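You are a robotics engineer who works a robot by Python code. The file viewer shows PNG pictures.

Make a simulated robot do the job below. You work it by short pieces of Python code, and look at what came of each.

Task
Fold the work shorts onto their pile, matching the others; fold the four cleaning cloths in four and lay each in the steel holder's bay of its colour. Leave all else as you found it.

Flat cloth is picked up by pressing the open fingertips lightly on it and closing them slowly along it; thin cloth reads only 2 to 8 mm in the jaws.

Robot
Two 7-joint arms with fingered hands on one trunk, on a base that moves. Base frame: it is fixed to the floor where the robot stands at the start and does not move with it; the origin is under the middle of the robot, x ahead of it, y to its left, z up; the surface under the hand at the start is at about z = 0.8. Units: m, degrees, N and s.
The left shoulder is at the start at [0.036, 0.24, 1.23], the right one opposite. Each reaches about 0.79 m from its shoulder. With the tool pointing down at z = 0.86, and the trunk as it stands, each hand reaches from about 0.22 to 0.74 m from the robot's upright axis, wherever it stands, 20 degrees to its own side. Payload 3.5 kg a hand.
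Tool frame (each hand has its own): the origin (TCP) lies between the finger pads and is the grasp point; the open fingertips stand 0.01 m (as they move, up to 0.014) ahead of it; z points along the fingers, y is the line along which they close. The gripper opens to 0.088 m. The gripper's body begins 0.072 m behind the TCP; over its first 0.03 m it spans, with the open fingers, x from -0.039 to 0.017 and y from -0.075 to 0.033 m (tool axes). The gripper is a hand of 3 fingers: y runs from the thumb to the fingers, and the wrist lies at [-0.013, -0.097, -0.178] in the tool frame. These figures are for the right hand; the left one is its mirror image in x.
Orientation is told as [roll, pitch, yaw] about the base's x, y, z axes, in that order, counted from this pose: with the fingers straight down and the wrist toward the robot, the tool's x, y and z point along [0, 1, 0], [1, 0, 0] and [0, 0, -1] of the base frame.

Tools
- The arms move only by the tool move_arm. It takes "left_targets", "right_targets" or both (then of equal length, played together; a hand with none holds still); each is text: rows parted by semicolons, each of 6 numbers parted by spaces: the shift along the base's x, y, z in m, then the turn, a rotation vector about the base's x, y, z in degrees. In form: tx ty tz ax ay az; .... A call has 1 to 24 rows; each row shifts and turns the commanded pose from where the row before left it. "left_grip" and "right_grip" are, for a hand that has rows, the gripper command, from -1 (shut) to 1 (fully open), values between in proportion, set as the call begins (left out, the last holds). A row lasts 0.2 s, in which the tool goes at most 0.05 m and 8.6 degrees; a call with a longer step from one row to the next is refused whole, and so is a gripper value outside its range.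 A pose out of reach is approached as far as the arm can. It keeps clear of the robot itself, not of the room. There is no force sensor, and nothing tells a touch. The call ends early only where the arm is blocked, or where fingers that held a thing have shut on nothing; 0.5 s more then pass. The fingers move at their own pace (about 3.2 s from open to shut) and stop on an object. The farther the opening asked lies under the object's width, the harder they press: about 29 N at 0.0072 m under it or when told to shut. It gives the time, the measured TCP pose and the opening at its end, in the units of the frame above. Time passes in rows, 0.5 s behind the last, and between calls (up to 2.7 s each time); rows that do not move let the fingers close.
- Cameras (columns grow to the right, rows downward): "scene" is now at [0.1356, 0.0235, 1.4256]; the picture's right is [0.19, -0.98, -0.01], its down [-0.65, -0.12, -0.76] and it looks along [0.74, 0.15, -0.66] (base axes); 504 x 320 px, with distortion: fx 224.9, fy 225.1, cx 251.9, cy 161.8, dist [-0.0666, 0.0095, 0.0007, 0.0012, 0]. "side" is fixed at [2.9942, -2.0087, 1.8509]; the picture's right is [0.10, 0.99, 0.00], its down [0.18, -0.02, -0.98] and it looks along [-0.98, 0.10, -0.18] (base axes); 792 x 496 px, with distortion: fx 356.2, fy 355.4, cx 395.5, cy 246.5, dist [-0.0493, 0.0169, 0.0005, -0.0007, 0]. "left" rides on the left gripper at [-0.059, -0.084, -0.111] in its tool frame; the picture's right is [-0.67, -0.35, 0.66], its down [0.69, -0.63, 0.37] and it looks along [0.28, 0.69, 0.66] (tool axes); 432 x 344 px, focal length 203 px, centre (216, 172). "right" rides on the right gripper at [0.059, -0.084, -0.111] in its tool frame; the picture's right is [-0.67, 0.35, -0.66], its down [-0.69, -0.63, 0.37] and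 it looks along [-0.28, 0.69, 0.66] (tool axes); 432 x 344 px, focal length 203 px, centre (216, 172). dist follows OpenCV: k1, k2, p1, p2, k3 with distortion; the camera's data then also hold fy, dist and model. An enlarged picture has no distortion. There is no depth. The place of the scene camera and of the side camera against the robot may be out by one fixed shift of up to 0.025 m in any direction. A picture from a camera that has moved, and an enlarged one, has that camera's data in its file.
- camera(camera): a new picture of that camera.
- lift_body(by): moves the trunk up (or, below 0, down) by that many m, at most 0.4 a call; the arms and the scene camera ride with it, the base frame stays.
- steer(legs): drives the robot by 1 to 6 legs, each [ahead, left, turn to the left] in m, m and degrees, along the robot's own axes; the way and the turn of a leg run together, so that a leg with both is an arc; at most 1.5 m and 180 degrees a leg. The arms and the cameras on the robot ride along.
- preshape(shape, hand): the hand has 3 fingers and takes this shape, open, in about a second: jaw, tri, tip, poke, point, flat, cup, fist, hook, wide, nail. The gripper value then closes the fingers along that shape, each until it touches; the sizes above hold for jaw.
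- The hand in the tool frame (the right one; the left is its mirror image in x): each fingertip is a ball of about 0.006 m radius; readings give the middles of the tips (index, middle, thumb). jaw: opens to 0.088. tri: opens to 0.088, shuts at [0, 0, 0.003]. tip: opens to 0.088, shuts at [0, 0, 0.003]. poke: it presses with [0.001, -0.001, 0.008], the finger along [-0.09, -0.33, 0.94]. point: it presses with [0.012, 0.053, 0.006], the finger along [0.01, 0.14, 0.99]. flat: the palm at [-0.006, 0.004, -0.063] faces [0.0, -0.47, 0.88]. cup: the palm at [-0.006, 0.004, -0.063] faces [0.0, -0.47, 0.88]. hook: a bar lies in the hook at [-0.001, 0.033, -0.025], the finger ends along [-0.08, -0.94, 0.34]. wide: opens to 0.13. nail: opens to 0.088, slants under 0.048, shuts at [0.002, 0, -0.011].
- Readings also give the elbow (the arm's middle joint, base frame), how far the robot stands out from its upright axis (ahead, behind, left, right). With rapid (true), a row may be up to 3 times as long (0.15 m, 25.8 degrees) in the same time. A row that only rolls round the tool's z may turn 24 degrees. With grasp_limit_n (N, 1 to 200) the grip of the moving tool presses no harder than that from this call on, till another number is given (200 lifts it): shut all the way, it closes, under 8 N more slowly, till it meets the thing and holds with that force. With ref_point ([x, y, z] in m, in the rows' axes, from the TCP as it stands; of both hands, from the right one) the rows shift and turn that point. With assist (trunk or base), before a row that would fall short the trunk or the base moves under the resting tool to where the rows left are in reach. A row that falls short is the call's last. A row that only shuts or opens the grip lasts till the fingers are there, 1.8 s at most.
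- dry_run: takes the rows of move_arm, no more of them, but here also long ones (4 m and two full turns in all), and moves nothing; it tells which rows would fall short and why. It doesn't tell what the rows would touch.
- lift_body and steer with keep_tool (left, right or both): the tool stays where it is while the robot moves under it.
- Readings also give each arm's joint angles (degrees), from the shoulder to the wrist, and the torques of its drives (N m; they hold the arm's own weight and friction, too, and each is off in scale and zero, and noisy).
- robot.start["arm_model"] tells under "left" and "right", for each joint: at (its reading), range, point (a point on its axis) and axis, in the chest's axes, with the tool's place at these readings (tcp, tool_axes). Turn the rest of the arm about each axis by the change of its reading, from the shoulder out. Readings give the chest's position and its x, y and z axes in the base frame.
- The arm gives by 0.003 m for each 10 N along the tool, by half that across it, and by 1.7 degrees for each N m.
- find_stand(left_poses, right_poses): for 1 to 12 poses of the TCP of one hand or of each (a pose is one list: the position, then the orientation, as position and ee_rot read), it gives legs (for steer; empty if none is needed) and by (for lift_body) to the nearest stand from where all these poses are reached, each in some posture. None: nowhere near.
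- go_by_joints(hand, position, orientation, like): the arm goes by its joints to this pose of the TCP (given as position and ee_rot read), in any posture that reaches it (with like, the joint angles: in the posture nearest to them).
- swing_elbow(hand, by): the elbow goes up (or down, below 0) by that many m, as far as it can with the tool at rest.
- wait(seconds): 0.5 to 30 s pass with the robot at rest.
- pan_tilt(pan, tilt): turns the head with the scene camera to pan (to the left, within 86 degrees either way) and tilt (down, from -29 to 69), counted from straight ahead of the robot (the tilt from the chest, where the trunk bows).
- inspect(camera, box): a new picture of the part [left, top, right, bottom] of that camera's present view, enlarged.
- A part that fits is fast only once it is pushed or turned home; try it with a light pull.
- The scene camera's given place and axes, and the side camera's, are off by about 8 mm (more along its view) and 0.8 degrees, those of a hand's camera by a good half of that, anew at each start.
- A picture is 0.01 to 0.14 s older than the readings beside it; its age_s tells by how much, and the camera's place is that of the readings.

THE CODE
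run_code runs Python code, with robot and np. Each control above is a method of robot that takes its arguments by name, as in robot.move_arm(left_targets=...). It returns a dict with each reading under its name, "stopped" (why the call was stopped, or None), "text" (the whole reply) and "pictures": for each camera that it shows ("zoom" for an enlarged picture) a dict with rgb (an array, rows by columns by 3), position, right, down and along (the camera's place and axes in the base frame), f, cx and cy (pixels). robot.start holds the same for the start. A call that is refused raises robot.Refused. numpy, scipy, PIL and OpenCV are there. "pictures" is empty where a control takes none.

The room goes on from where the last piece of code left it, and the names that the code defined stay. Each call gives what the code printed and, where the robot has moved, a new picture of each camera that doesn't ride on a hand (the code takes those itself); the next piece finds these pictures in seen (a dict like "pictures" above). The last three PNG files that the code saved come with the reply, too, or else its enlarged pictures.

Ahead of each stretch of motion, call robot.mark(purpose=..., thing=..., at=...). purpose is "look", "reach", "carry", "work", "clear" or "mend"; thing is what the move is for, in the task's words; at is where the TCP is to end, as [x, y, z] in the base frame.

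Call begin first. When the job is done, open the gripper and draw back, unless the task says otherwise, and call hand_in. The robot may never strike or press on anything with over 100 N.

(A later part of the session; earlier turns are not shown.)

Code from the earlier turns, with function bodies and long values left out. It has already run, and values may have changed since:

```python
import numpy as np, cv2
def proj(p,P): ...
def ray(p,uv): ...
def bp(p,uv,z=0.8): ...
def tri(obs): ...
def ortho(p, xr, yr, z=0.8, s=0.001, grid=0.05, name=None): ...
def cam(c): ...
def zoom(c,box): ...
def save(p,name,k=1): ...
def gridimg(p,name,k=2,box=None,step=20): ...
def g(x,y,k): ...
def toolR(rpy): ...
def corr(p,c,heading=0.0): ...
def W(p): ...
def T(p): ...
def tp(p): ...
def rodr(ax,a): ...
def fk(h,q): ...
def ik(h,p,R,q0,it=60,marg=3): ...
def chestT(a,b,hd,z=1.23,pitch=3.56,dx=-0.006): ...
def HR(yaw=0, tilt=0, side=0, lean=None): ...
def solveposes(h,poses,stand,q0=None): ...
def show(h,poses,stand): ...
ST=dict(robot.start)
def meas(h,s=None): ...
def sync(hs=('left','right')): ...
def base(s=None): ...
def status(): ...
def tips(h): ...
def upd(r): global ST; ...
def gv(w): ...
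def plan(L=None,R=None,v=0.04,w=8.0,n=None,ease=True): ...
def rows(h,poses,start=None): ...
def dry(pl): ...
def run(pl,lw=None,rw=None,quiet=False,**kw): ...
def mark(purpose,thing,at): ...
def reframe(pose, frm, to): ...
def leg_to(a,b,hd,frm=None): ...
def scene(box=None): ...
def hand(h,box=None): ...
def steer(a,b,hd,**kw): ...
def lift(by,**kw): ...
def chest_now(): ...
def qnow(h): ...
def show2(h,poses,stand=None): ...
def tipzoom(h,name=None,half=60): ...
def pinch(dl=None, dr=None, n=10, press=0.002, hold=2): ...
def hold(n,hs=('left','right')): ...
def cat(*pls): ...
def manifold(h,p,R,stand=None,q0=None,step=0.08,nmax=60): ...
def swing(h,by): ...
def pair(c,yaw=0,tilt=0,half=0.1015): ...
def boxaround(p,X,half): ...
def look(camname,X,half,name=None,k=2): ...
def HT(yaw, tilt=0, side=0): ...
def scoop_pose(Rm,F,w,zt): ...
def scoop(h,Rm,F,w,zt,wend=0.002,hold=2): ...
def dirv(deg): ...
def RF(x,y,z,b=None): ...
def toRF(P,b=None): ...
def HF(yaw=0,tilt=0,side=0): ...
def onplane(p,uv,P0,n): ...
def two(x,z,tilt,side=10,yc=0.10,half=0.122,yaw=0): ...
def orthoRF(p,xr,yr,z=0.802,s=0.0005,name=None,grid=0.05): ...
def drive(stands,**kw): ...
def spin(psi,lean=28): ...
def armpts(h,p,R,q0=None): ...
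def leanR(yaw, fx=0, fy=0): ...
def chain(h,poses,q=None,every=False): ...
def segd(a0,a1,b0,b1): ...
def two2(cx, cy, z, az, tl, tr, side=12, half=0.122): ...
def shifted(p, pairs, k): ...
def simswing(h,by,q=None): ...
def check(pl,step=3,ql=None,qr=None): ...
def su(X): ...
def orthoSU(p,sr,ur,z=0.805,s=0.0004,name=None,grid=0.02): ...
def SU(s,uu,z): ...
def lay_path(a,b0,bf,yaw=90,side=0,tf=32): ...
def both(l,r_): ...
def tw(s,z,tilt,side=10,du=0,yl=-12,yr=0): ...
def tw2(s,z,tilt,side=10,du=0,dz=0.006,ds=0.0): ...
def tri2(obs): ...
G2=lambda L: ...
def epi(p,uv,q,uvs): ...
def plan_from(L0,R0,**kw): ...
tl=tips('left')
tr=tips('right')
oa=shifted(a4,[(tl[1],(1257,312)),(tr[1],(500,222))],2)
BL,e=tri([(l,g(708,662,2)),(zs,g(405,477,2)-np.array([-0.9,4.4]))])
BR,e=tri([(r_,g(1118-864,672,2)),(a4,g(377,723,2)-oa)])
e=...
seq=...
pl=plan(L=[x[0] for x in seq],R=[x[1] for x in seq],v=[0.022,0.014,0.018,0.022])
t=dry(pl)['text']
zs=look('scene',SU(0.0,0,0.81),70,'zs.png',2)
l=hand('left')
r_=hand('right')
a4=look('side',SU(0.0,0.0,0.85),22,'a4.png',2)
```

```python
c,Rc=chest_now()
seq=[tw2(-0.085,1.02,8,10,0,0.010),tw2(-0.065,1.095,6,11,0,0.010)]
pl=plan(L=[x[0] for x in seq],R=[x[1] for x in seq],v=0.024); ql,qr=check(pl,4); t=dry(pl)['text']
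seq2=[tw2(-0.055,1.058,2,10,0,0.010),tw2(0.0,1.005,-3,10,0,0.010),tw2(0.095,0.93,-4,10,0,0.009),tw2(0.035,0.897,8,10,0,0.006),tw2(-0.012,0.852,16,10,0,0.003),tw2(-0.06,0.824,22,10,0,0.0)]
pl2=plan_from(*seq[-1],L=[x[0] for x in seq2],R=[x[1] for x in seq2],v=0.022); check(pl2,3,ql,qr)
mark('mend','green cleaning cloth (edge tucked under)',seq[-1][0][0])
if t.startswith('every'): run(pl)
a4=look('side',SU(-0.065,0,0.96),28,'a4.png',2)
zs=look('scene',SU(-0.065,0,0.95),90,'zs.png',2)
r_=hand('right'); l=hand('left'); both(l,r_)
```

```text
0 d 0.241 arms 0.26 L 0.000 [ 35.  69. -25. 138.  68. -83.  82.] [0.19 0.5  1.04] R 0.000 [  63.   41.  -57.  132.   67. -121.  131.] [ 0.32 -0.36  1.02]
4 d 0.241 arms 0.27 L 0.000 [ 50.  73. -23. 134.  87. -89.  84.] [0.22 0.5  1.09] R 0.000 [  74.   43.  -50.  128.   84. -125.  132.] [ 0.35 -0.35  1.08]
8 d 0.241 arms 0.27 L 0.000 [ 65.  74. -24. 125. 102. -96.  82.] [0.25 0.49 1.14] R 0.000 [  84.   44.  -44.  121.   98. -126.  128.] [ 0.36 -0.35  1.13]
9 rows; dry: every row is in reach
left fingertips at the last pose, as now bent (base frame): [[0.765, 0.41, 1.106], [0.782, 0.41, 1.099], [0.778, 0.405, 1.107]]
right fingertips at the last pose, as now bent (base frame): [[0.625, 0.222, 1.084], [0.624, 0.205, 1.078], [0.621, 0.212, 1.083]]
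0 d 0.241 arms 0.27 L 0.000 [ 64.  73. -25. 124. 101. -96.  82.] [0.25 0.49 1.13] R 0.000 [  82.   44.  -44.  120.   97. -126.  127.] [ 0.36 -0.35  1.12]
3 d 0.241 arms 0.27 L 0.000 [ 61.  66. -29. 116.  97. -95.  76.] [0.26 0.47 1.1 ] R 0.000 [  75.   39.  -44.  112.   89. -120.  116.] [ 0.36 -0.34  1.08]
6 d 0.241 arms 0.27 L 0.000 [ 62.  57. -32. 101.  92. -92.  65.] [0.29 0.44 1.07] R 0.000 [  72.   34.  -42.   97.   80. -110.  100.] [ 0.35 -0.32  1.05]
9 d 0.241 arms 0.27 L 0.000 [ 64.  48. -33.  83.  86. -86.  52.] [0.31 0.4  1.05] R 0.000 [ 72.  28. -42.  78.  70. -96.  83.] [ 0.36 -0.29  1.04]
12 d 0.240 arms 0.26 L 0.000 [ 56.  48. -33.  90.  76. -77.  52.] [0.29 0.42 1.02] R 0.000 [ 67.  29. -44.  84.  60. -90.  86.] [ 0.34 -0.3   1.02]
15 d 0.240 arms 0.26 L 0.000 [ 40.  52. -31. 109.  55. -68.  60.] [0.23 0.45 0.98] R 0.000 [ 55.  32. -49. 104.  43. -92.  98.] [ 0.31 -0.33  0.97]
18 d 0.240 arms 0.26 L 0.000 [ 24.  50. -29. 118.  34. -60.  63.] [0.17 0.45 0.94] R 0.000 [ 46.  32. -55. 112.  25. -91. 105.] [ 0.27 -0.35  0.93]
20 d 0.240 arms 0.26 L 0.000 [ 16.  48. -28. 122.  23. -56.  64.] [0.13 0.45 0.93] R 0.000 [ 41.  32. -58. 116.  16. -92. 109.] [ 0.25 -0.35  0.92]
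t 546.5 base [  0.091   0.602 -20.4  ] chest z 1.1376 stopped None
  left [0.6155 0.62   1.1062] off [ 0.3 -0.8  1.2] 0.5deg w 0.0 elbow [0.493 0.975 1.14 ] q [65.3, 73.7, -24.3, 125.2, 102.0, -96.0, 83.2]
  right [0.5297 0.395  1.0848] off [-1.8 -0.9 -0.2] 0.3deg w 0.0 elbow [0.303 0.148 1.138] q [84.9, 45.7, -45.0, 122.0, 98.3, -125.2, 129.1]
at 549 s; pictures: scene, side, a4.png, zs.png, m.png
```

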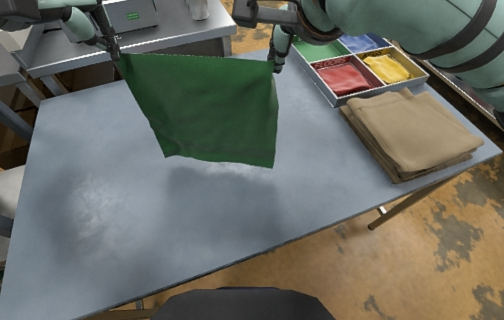

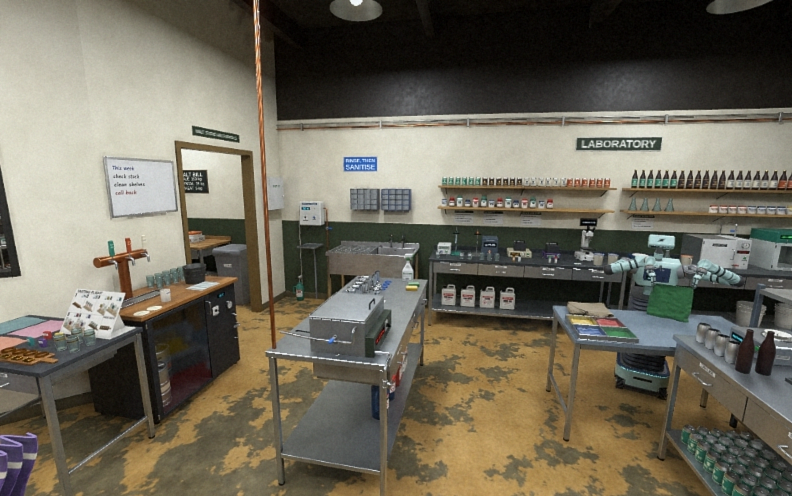

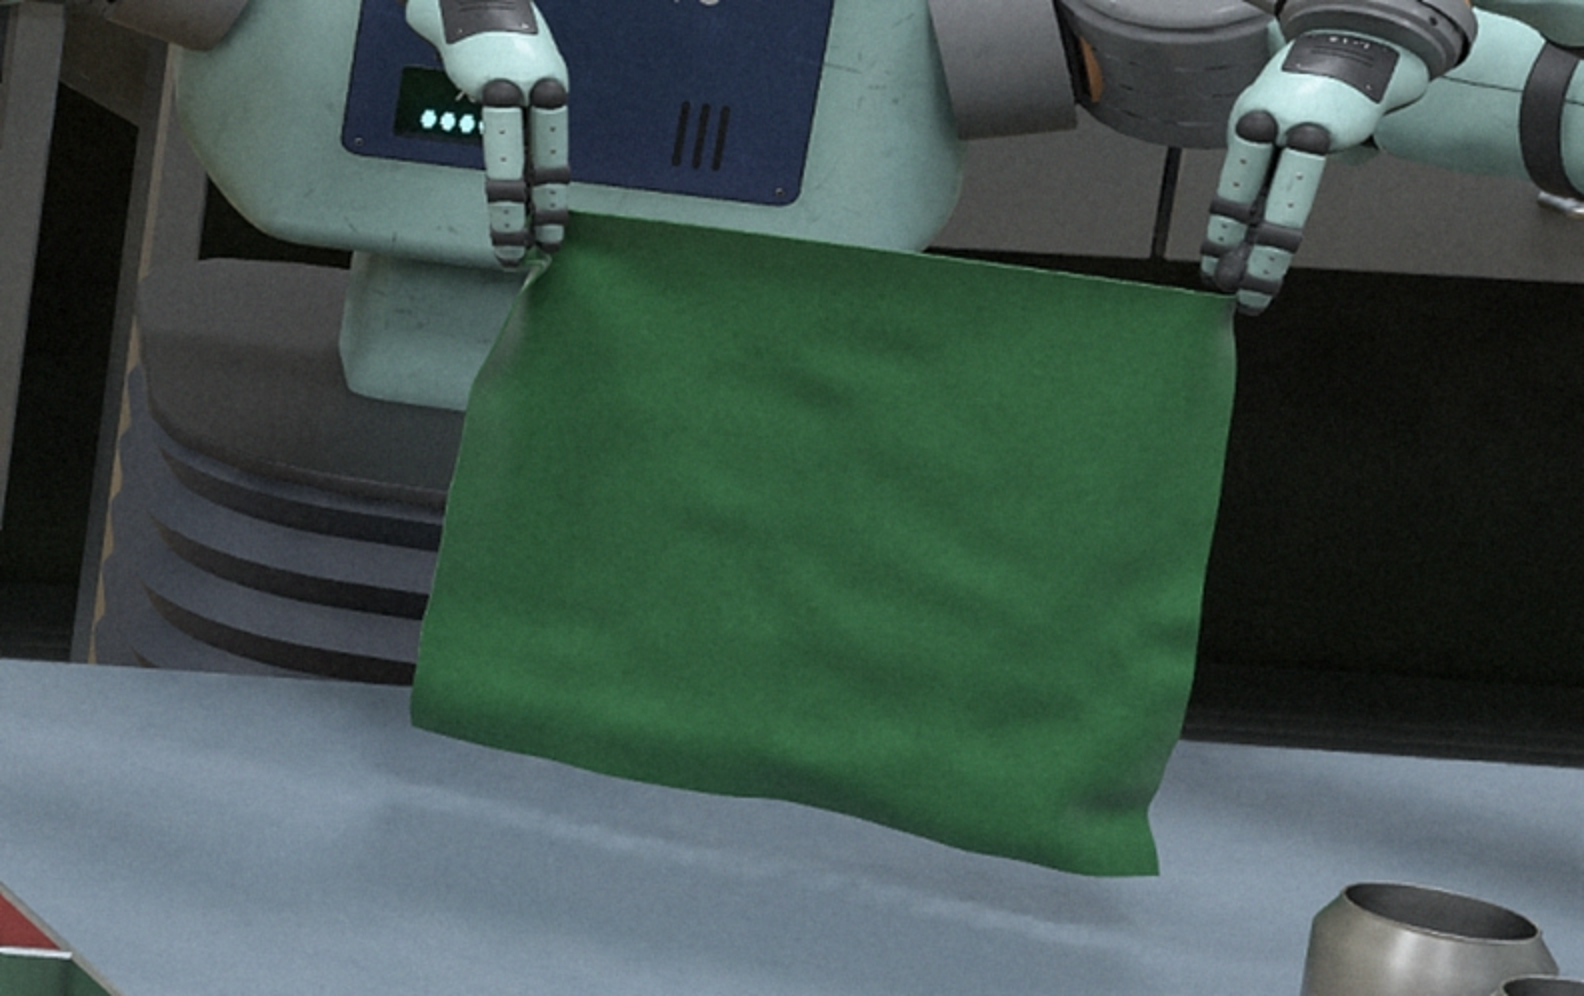

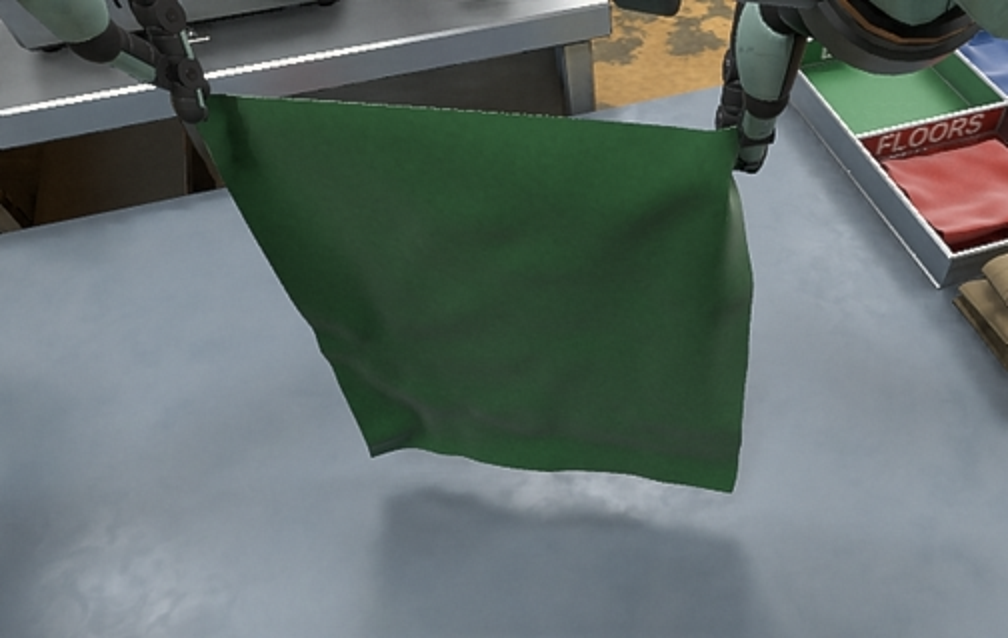

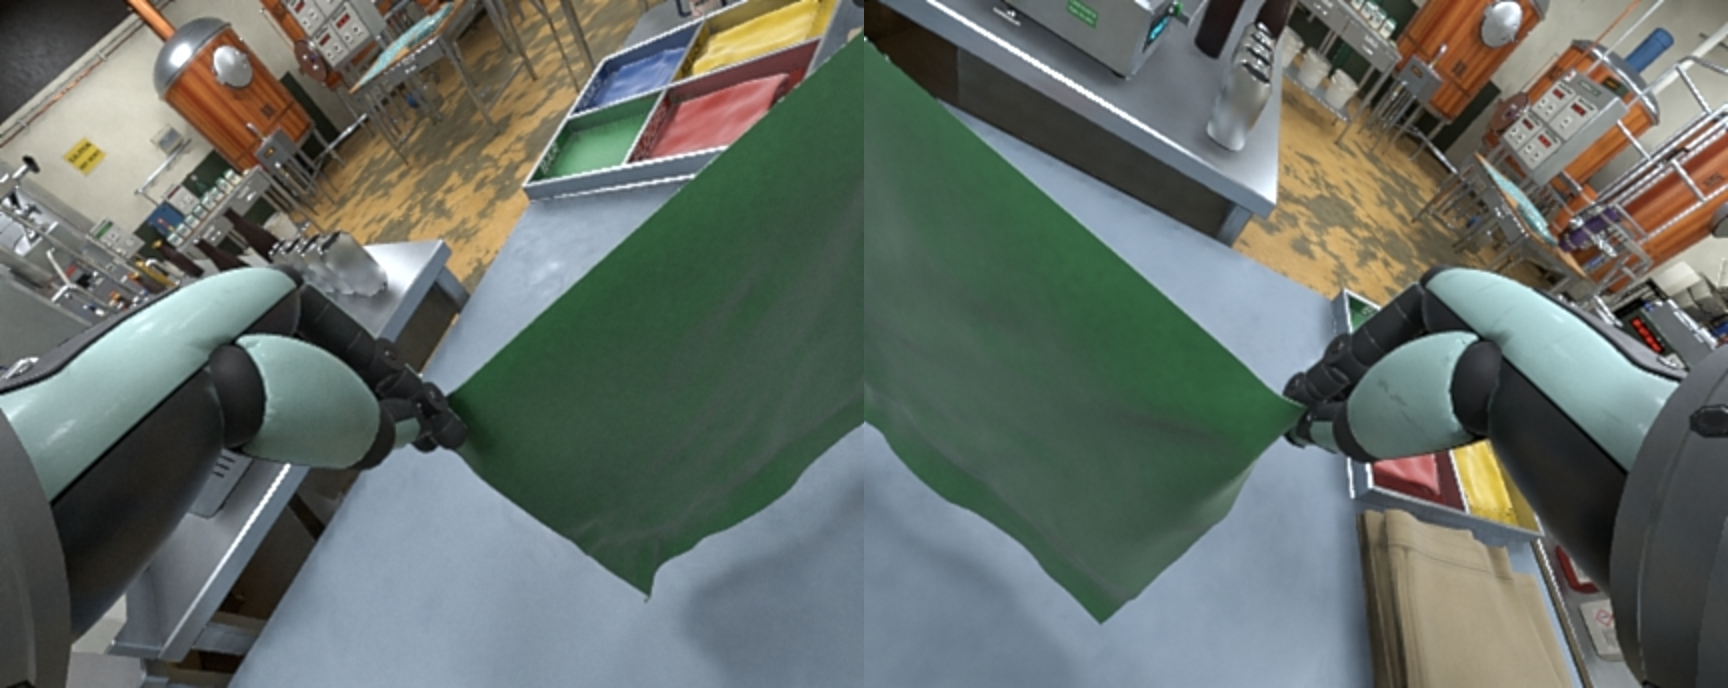

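```python
tl=tips('left'); tr=tips('right')
oa=shifted(a4,[(tl[1],(1255,299)),(tr[1],(507,250))],2); print(oa)
BL,e=tri([(l,g(647,601,2)),(a4,g(1159,875,2)-oa)]); print('BL',su(BL),e)
BR,e=tri([(r_,g(1101-864,624,2)),(a4,g(412,724,2)-oa)]); print('BR',su(BR),e)
poly=[x-oa for x in G2([(1159,875),(1085,875),(960,848),(800,803),(700,794),(560,762),(412,724)])]
for px in [(660,565),(720,532),(790,490),(840,440)]:
    X,e=epi(l,g(*px,2),a4,poly); print('edge',su(X),round(e,1))
for px in [(1050,575),(1000,535),(920,485)]:
    X,e=epi(r_,g(px[0]-864,px[1],2),a4,poly); print('edge r',su(X),round(e,1))
for px in [(615,575),(580,548),(520,505)]:
    X,e=epi(l,g(*px,2),a4,[x-oa for x in G2([(1159,875),(1148,810),(1178,740),(1195,670),(1215,520),(1236,360)])]); print('left side',su(X),round(e,1))
for px in [(1130,598),(1170,562),(1230,505)]:
    X,e=epi(r_,g(px[0]-864,px[1],2),a4,[x-oa for x in G2([(412,724),(414,680),(435,575),(470,395),(530,270)])]); print('right side',su(X),round(e,1))
```

```text
[15.3166 17.0678]
BL [-0.073  0.13   0.83 ] [array([-0.7,  0.4]), array([-1.7, -0.3])]
BR [-0.098 -0.139  0.836] [array([0.2, 0.1]), array([0.5, 0. ])]
edge [-0.062  0.102  0.828] 0.5
edge [-0.074  0.053  0.828] 0.3
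edge [-0.086 -0.002  0.831] 0.2
edge [-0.086 -0.053  0.83 ] 0.3
edge r [-0.088 -0.091  0.833] 0.7
edge r [-0.082 -0.046  0.831] 0.2
edge r [-0.08   0.015  0.833] 0.5
left side [-0.067  0.128  0.891] 0.2
left side [-0.059  0.129  0.939] 0.2
left side [-0.064  0.128  1.028] 0.3
right side [-0.085 -0.142  0.869] 0.1
right side [-0.076 -0.14   0.937] 0.2
right side [-0.065 -0.137  1.009] 0.1
at 549 s; pictures: none, as the robot has not moved
```

```python
c,Rc=chest_now()
seq=[tw2(-0.056,1.072,3,10,0,0.010),tw2(-0.022,1.052,0,10,0,0.010),tw2(0.032,1.005,-3,10,0,0.010),tw2(0.112,0.93,-4,10,0,0.009)]
pl=plan(L=[x[0] for x in seq],R=[x[1] for x in seq],v=[0.014,0.014,0.018,0.022]); check(pl,5); t=dry(pl)['text']
mark('work','green cleaning cloth (lay its near half flat)',seq[-1][0][0])
if t.startswith('every'): run(pl)
zs=look('scene',SU(0.03,0,0.83),60,'zs.png',2)
l=hand('left'); r_=hand('right'); both(l,r_)
orthoSU(zs,(-0.12,0.14),(-0.2,0.2),z=0.802,s=0.0005,name='o.png')
```

```text
0 d 0.241 arms 0.27 L 0.000 [ 64.  73. -25. 124. 102. -96.  82.] [0.25 0.49 1.13] R 0.000 [  84.   45.  -45.  121.   97. -124.  128.] [ 0.36 -0.35  1.13]
5 d 0.241 arms 0.27 L 0.000 [ 65.  64. -30. 111.  99. -96.  74.] [0.28 0.46 1.11] R 0.000 [  78.   39.  -43.  107.   90. -118.  112.] [ 0.36 -0.33  1.09]
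10 d 0.241 arms 0.27 L 0.000 [ 64.  53. -33.  92.  91. -90.  60.] [0.31 0.42 1.07] R 0.000 [  74.   32.  -42.   87.   77. -104.   92.] [ 0.36 -0.3   1.06]
14 d 0.241 arms 0.26 L 0.000 [ 66.  43. -34.  73.  84. -82.  45.] [0.33 0.38 1.05] R 0.000 [ 75.  25. -43.  67.  68. -88.  76.] [ 0.36 -0.27  1.05]
15 rows; dry: every row is in reach
left fingertips at the last pose, as now bent (base frame): [[0.905, 0.301, 0.941], [0.922, 0.301, 0.932], [0.919, 0.295, 0.94]]
right fingertips at the last pose, as now bent (base frame): [[0.764, 0.114, 0.92], [0.763, 0.097, 0.913], [0.76, 0.103, 0.919]]
t 552.4 base [  0.091   0.602 -20.4  ] chest z 1.1368 stopped None
  left [0.781  0.5576 0.9404] off [-0.1 -1.5  1.4] 0.4deg w 0.0 elbow [0.531 0.848 1.052] q [66.4, 44.1, -34.5, 74.2, 84.3, -82.4, 46.2]
  right [0.6954 0.333  0.9214] off [-2.  -1.1  0.4] 0.3deg w 0.0 elbow [0.336 0.219 1.048] q [74.4, 25.8, -42.9, 69.2, 68.7, -89.6, 77.1]
at 552 s; pictures: scene, side, zs.png, m.png, o.png
```

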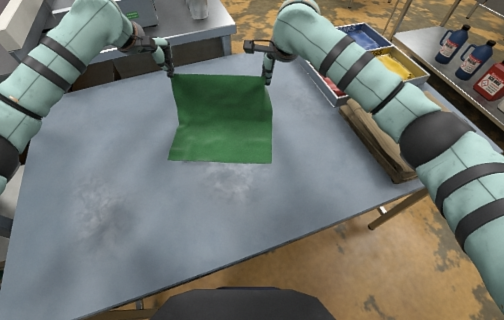

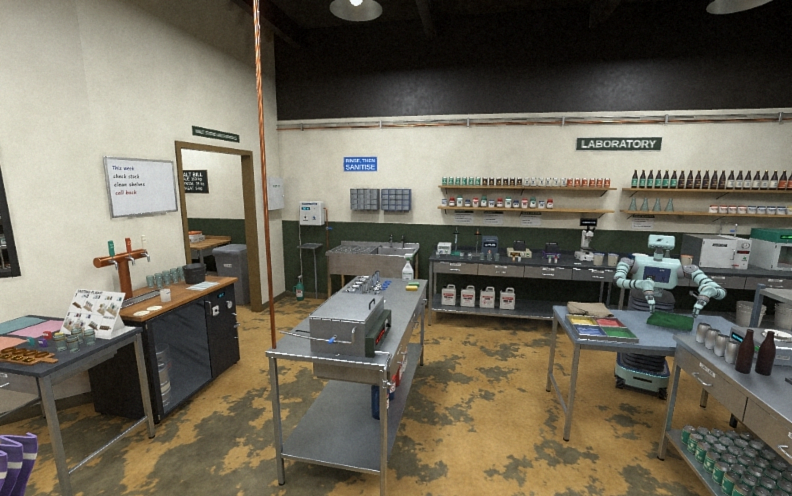

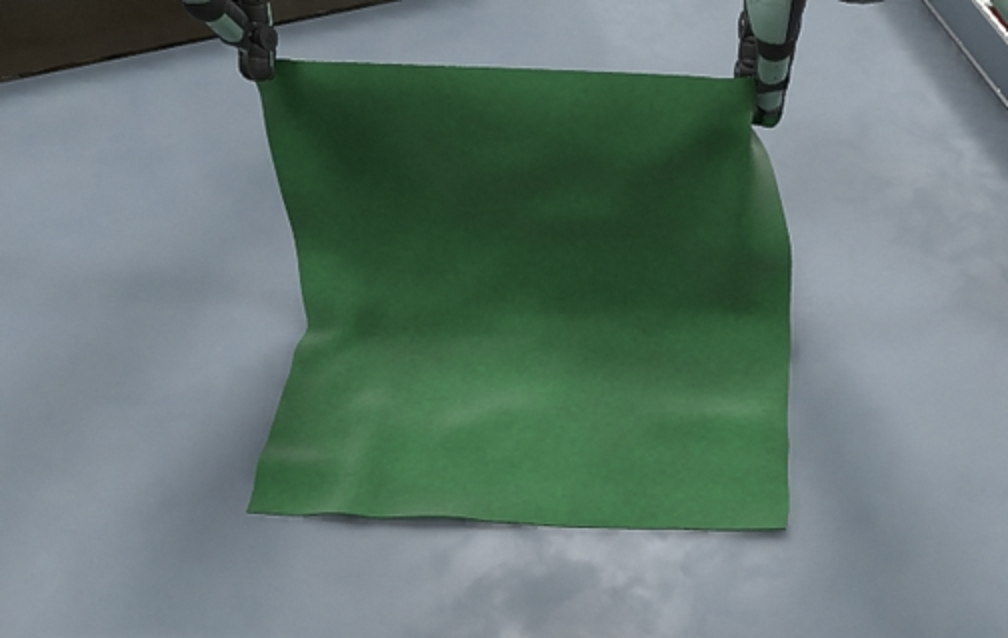

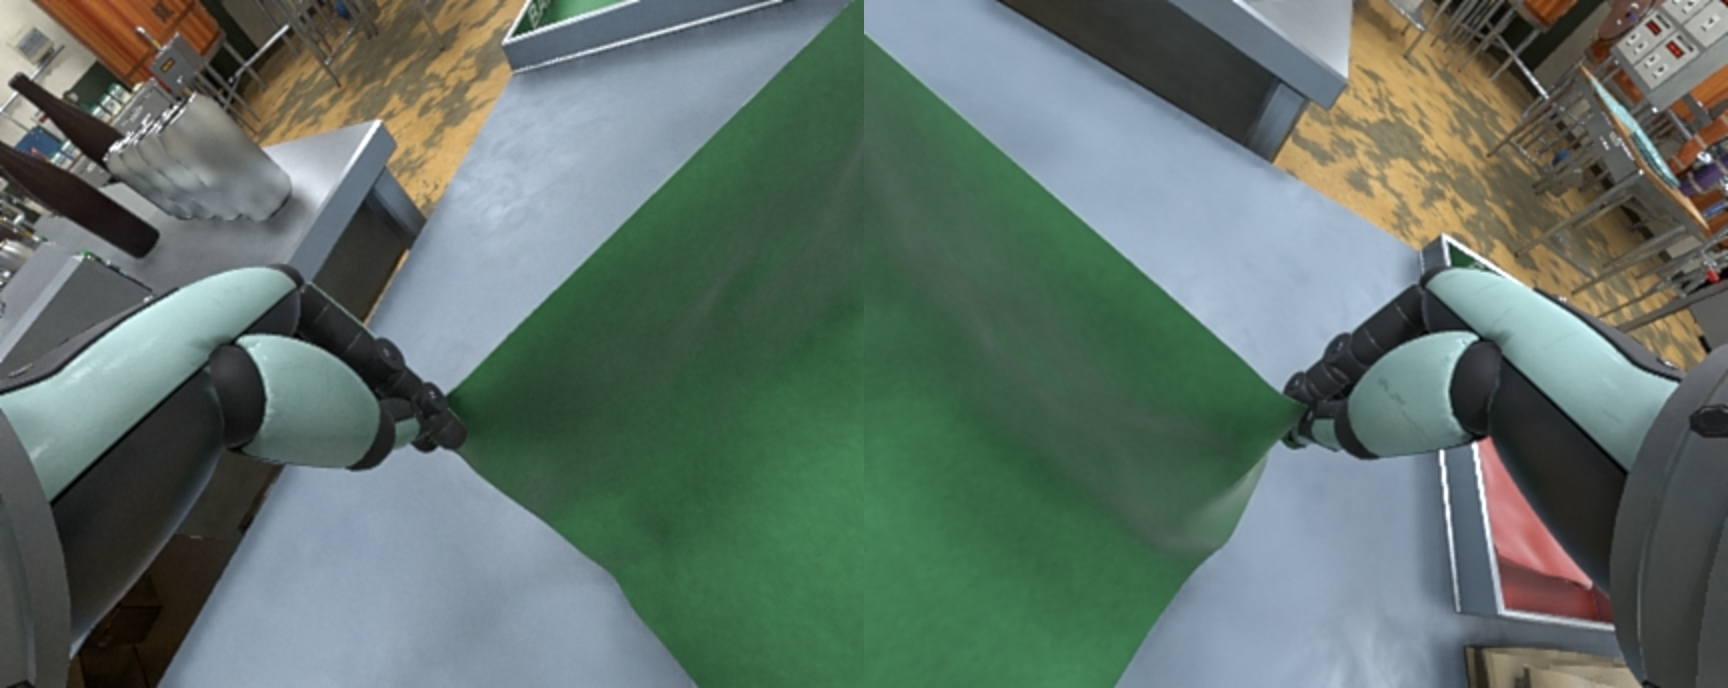

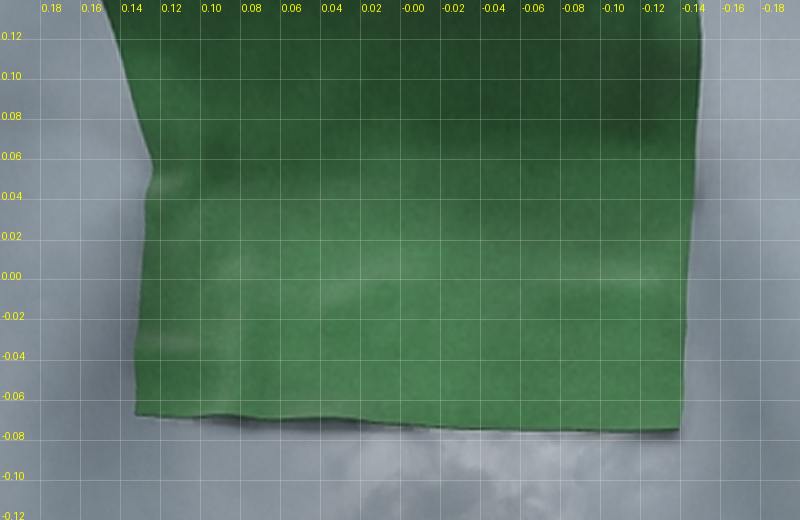

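```python
c,Rc=chest_now()
seq=[tw2(0.05,0.897,6,10,0.002,0.006,0.0),tw2(0.0,0.853,14,10,0.004,0.003,-0.002),tw2(-0.051,0.824,20,10,0.005,0.0,-0.004)]
pl=plan(L=[x[0] for x in seq],R=[x[1] for x in seq],v=[0.02,0.018,0.014]); check(pl,3); t=dry(pl)['text']
mark('work','green cleaning cloth (first fold)',seq[-1][0][0])
if t.startswith('every'): run(pl)
zs=look('scene',SU(0.0,0,0.81),60,'zs.png',2)
l=hand('left'); r_=hand('right'); both(l,r_)
a4=look('side',SU(0.0,0.0,0.83),22,'a4.png',2)
```

```text
0 d 0.241 arms 0.26 L 0.000 [ 64.  45. -34.  78.  82. -81.  47.] [0.32 0.39 1.04] R 0.000 [ 73.  26. -44.  72.  67. -89.  79.] [ 0.36 -0.28  1.04]
3 d 0.240 arms 0.26 L 0.000 [ 50.  51. -33.  99.  68. -72.  56.] [0.27 0.43 1.01] R 0.000 [ 63.  31. -47.  93.  54. -90.  92.] [ 0.33 -0.32  1.  ]
6 d 0.240 arms 0.26 L 0.000 [ 37.  52. -31. 110.  52. -65.  60.] [0.22 0.45 0.97] R 0.000 [ 55.  32. -51. 103.  40. -90.  99.] [ 0.31 -0.33  0.96]
9 d 0.240 arms 0.26 L 0.000 [ 26.  51. -29. 117.  38. -60.  62.] [0.17 0.46 0.95] R 0.000 [ 48.  32. -55. 110.  29. -91. 105.] [ 0.28 -0.34  0.94]
12 d 0.240 arms 0.26 L 0.000 [ 18.  50. -28. 121.  27. -57.  63.] [0.14 0.46 0.93] R 0.000 [ 44.  32. -58. 114.  20. -92. 108.] [ 0.26 -0.35  0.92]
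13 rows; dry: every row is in reach
left fingertips at the last pose, as now bent (base frame): [[0.776, 0.408, 0.823], [0.795, 0.406, 0.819], [0.79, 0.402, 0.827]]
right fingertips at the last pose, as now bent (base frame): [[0.642, 0.215, 0.823], [0.642, 0.197, 0.818], [0.638, 0.203, 0.822]]
t 555.5 base [  0.091   0.602 -20.4  ] chest z 1.1373 stopped None
  left [0.6262 0.6214 0.8251] off [-0.  -0.6  1.1] 0.2deg w 0.0 elbow [0.378 0.983 0.932] q [18.1, 49.5, -28.2, 121.7, 28.1, -57.7, 63.3]
  right [0.5483 0.393  0.8241] off [-1.8 -1.3  0.1] 0.3deg w 0.0 elbow [0.208 0.189 0.921] q [42.3, 31.6, -56.3, 114.5, 20.0, -91.8, 106.5]
at 559 s; pictures: scene, side, zs.png, m.png, a4.png
```

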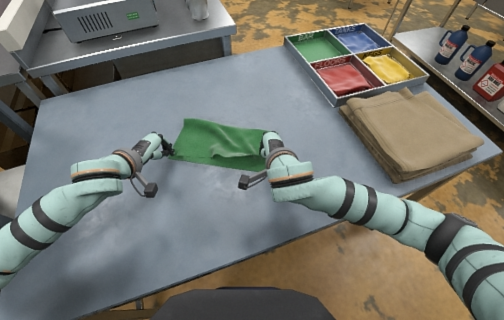

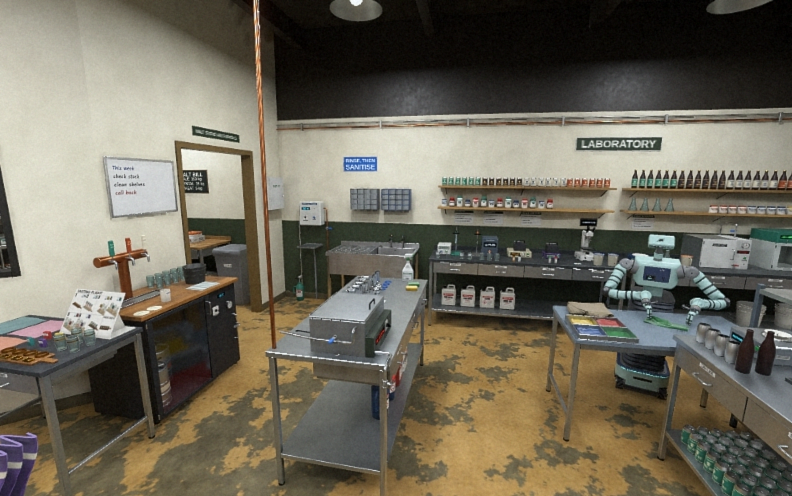

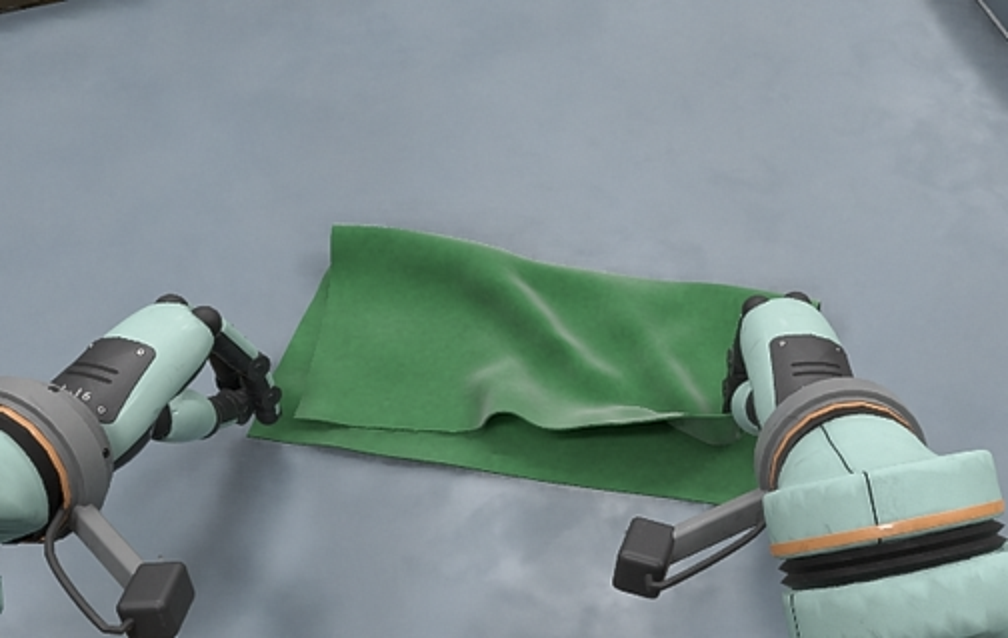

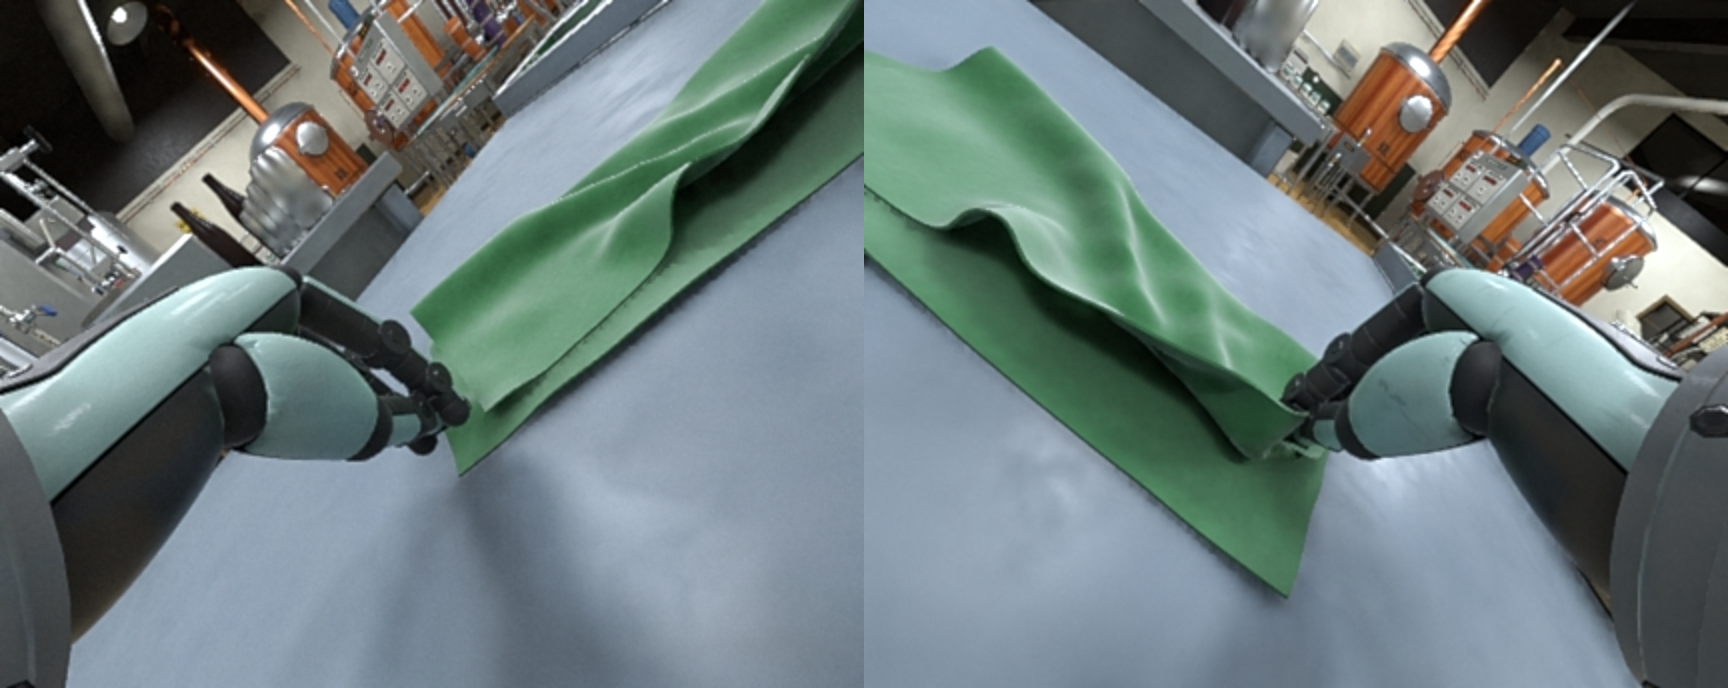

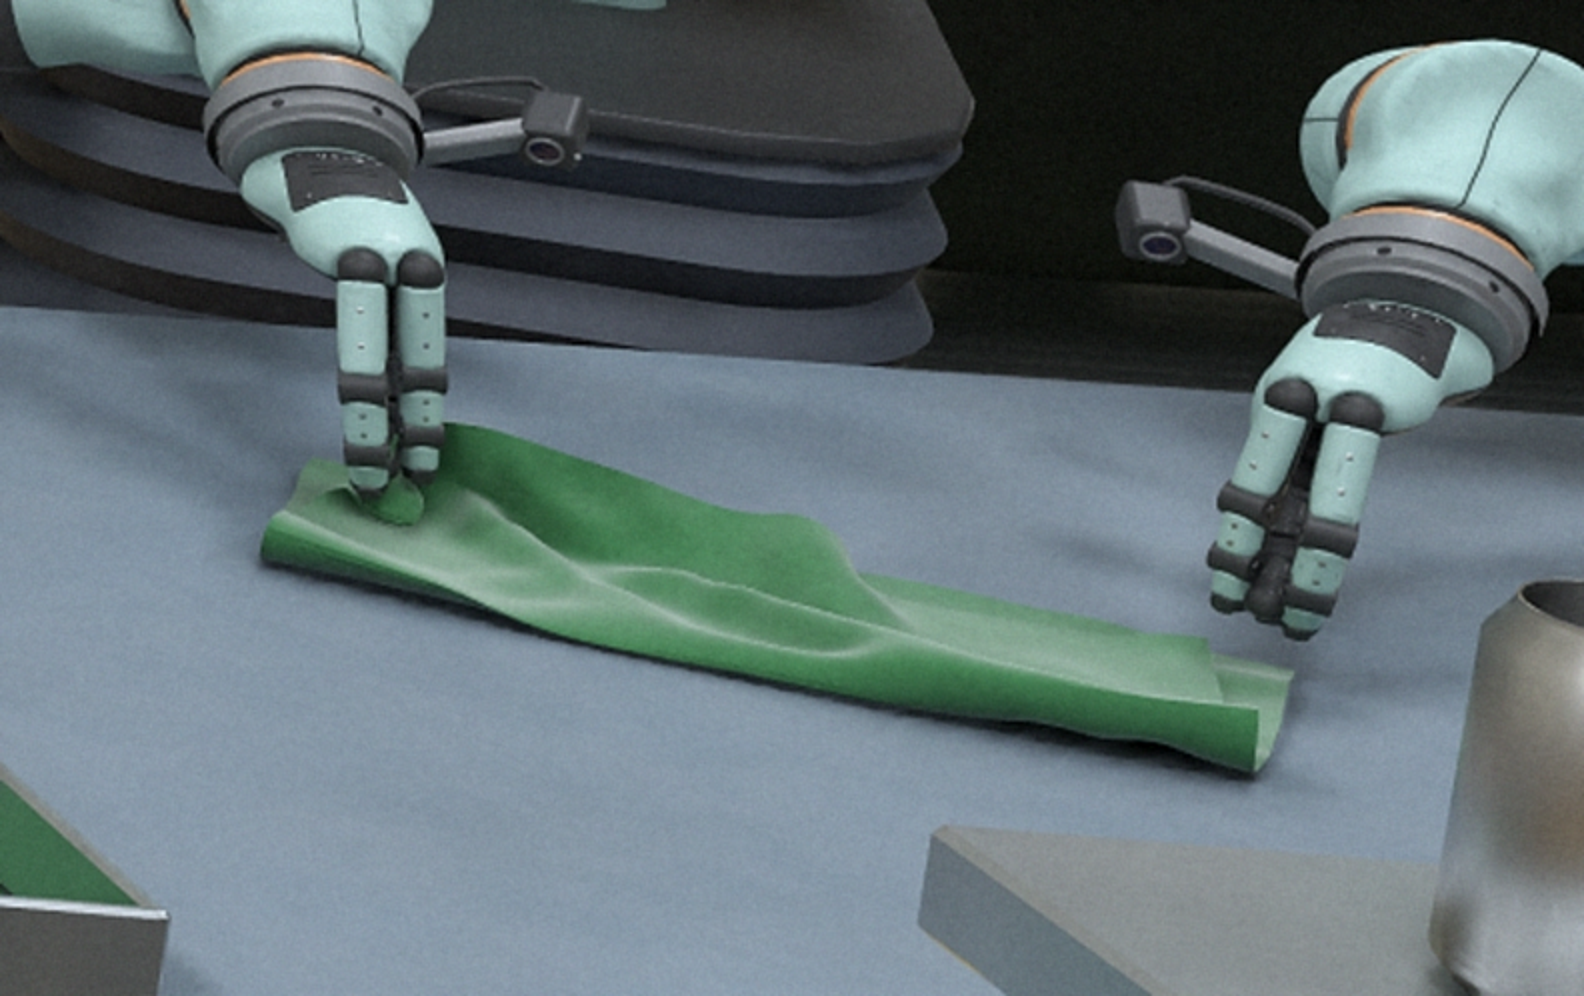

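```python
orthoSU(zs,(-0.13,0.12),(-0.2,0.2),z=0.804,s=0.0004,name='o.png')
print('low L',su(bp(l,g(460,474,2),0.803)),'top L',su(bp(l,g(487,410,2),0.806)),'low R',su(bp(r_,g(1287-864,597,2),0.803)))
print('scene low L',su(bp(zs,g(248,435,2),0.803)),'top L',su(bp(zs,g(294,417,2),0.806)))
zr=look('right',meas('right')[0]+[0,0,-0.005],62,'zr.png',2)
b2=look('side',meas('right')[0]+[0,0,-0.005],8,'b2.png',1)
print(ST['left_fingertips'],ST['right_fingertips'],su(meas('right')[0]),su(meas('left')[0]))
```

```text
low L [-0.055  0.136  0.803] top L [-0.042  0.111  0.806] low R [-0.092 -0.142  0.803]
scene low L [-0.063  0.133  0.803] top L [-0.054  0.11   0.806]
[[-0.0065, 0.0, 0.0009], [0.0109, 0.0024, 0.0035], [0.0009, 0.0067, 0.0]] [[0.0051, -0.0039, 0.0009], [-0.011, 0.0066, 0.007], [-0.0082, 0.0008, 0.0005]] [-0.048 -0.117  0.824] [-0.055  0.124  0.825]
at 563 s; pictures: o.png, zr.png, b2.png
```

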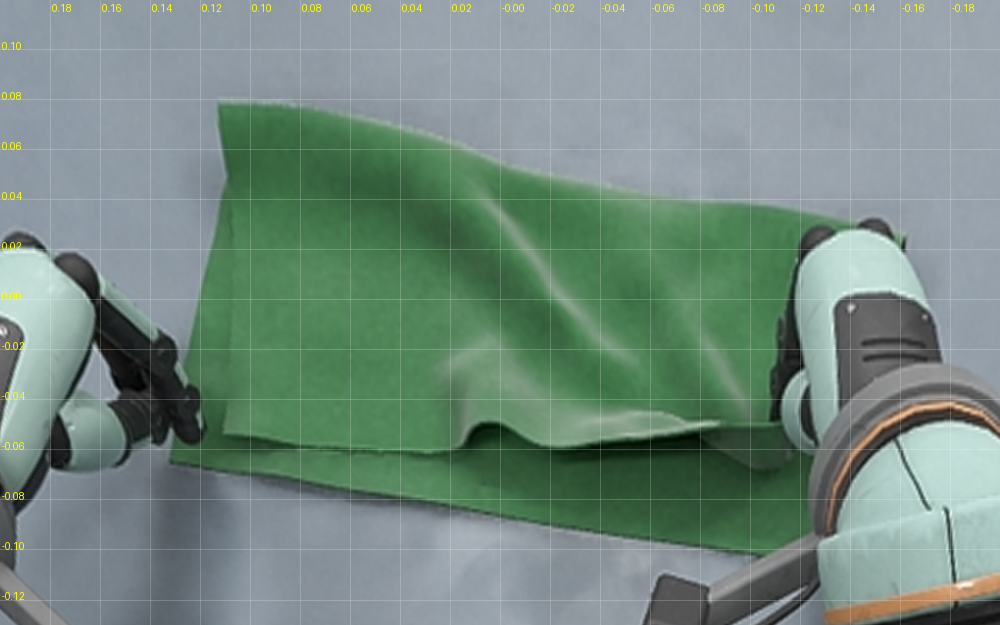

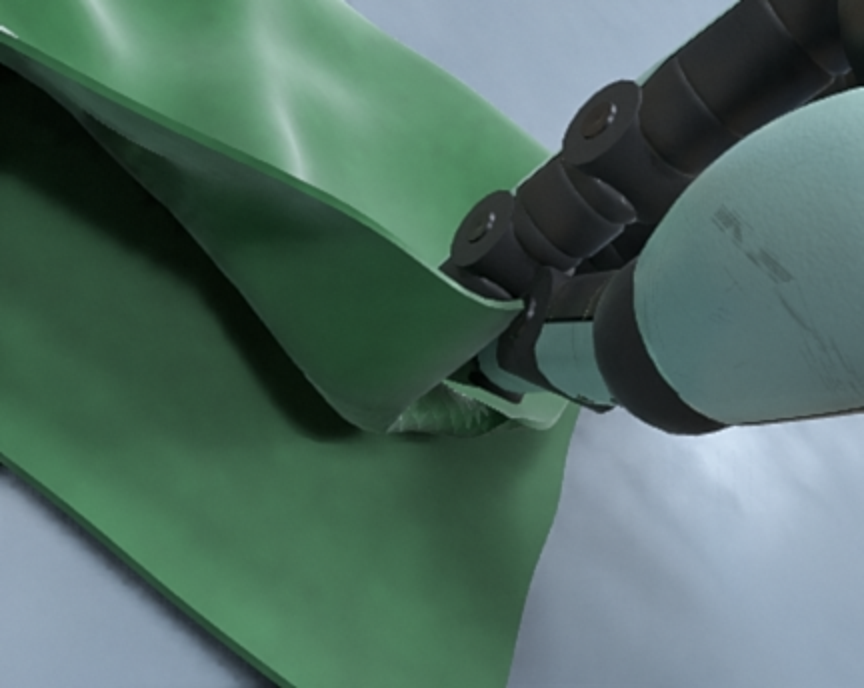

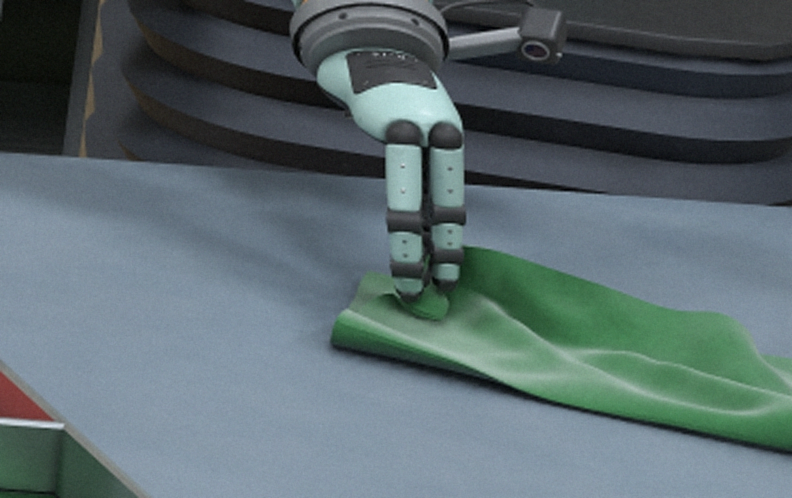

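```python
LLc=SU(-0.055,0.136,0.803); LRc=SU(-0.092,-0.142,0.803); TLc=SU(-0.042,0.111,0.806)
az=82.4; f=np.array([np.cos(np.radians(az-90)),np.sin(np.radians(az-90))]); u=np.array([np.cos(np.radians(az)),np.sin(np.radians(az))])
c0=toRF((LLc+LRc)/2)[:2]+f*0.066
print(c0,su(LLc),su(LRc),su(TLc),su(meas('right')[0]),su(meas('left')[0]))
c,Rc=chest_now()
Rw=[(SU(-0.036,-0.119,0.834),HF(-4,24,9)),(SU(-0.047,-0.121,0.823),HF(-7,27,8))]
Lw=[(SU(-0.05,0.125,0.848),HF(-10,10,-6)),(SU(-0.022,0.10,0.845),HF(-8,2,-2))]
pl=plan(L=Lw,R=Rw,v=0.012); check(pl,3); t=dry(pl)['text']
mark('mend','green cleaning cloth (match the right corners)',Rw[-1][0])
if t.startswith('every'): run(pl,lw=0.02)
zs=look('scene',SU(0.0,0,0.81),55,'zs.png',2)
l=hand('left'); r_=hand('right'); both(l,r_)
a4=look('side',SU(0.0,0.0,0.83),22,'a4.png',1)
```

```text
[0.5419 0.0683] [-0.066  0.14   0.803] [-0.066 -0.14   0.803] [-0.05   0.117  0.806] [-0.026 -0.11   0.824] [-0.064  0.129  0.825]
0 d 0.242 arms 0.27 L 0.000 [ 20.  50. -28. 121.  32. -60.  64.] [0.15 0.46 0.94] R 0.000 [ 42.  31. -56. 114.  19. -93. 107.] [ 0.25 -0.34  0.92]
3 d 0.242 arms 0.26 L 0.000 [ 33.  50. -31. 117.  52. -79.  69.] [0.21 0.45 0.96] R 0.000 [  39.   29.  -57.  117.   13. -100.  111.] [ 0.24 -0.34  0.9 ]
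6 d 0.223 arms 0.24 L 0.000 [ 42.  44. -36. 110.  57. -90.  73.] [0.25 0.41 0.96] R 0.000 [  37.   27.  -59.  116.    8. -103.  114.] [ 0.23 -0.33  0.89]
7 rows; dry: every row is in reach
left fingertips at the last pose, as now bent (base frame): [[0.788, 0.346, 0.844], [0.801, 0.36, 0.842], [0.796, 0.352, 0.846]]
right fingertips at the last pose, as now bent (base frame): [[0.617, 0.221, 0.821], [0.615, 0.202, 0.818], [0.612, 0.209, 0.822]]
t 564.5 base [  0.091   0.602 -20.3  ] chest z 1.1375 stopped None
  left [0.6503 0.5752 0.8464] off [ 0.2 -0.9  1.4] 0.2deg w 0.0195 elbow [0.466 0.904 0.961] q [42.0, 43.8, -35.2, 110.8, 57.3, -91.1, 72.9]
  right [0.5223 0.3913 0.8235] off [-2.  -1.4  0.5] 0.4deg w 0.0 elbow [0.185 0.21  0.895] q [36.4, 27.9, -58.8, 117.5, 8.1, -102.9, 114.1]
at 564 s; pictures: scene, side, zs.png, m.png, a4.png
```

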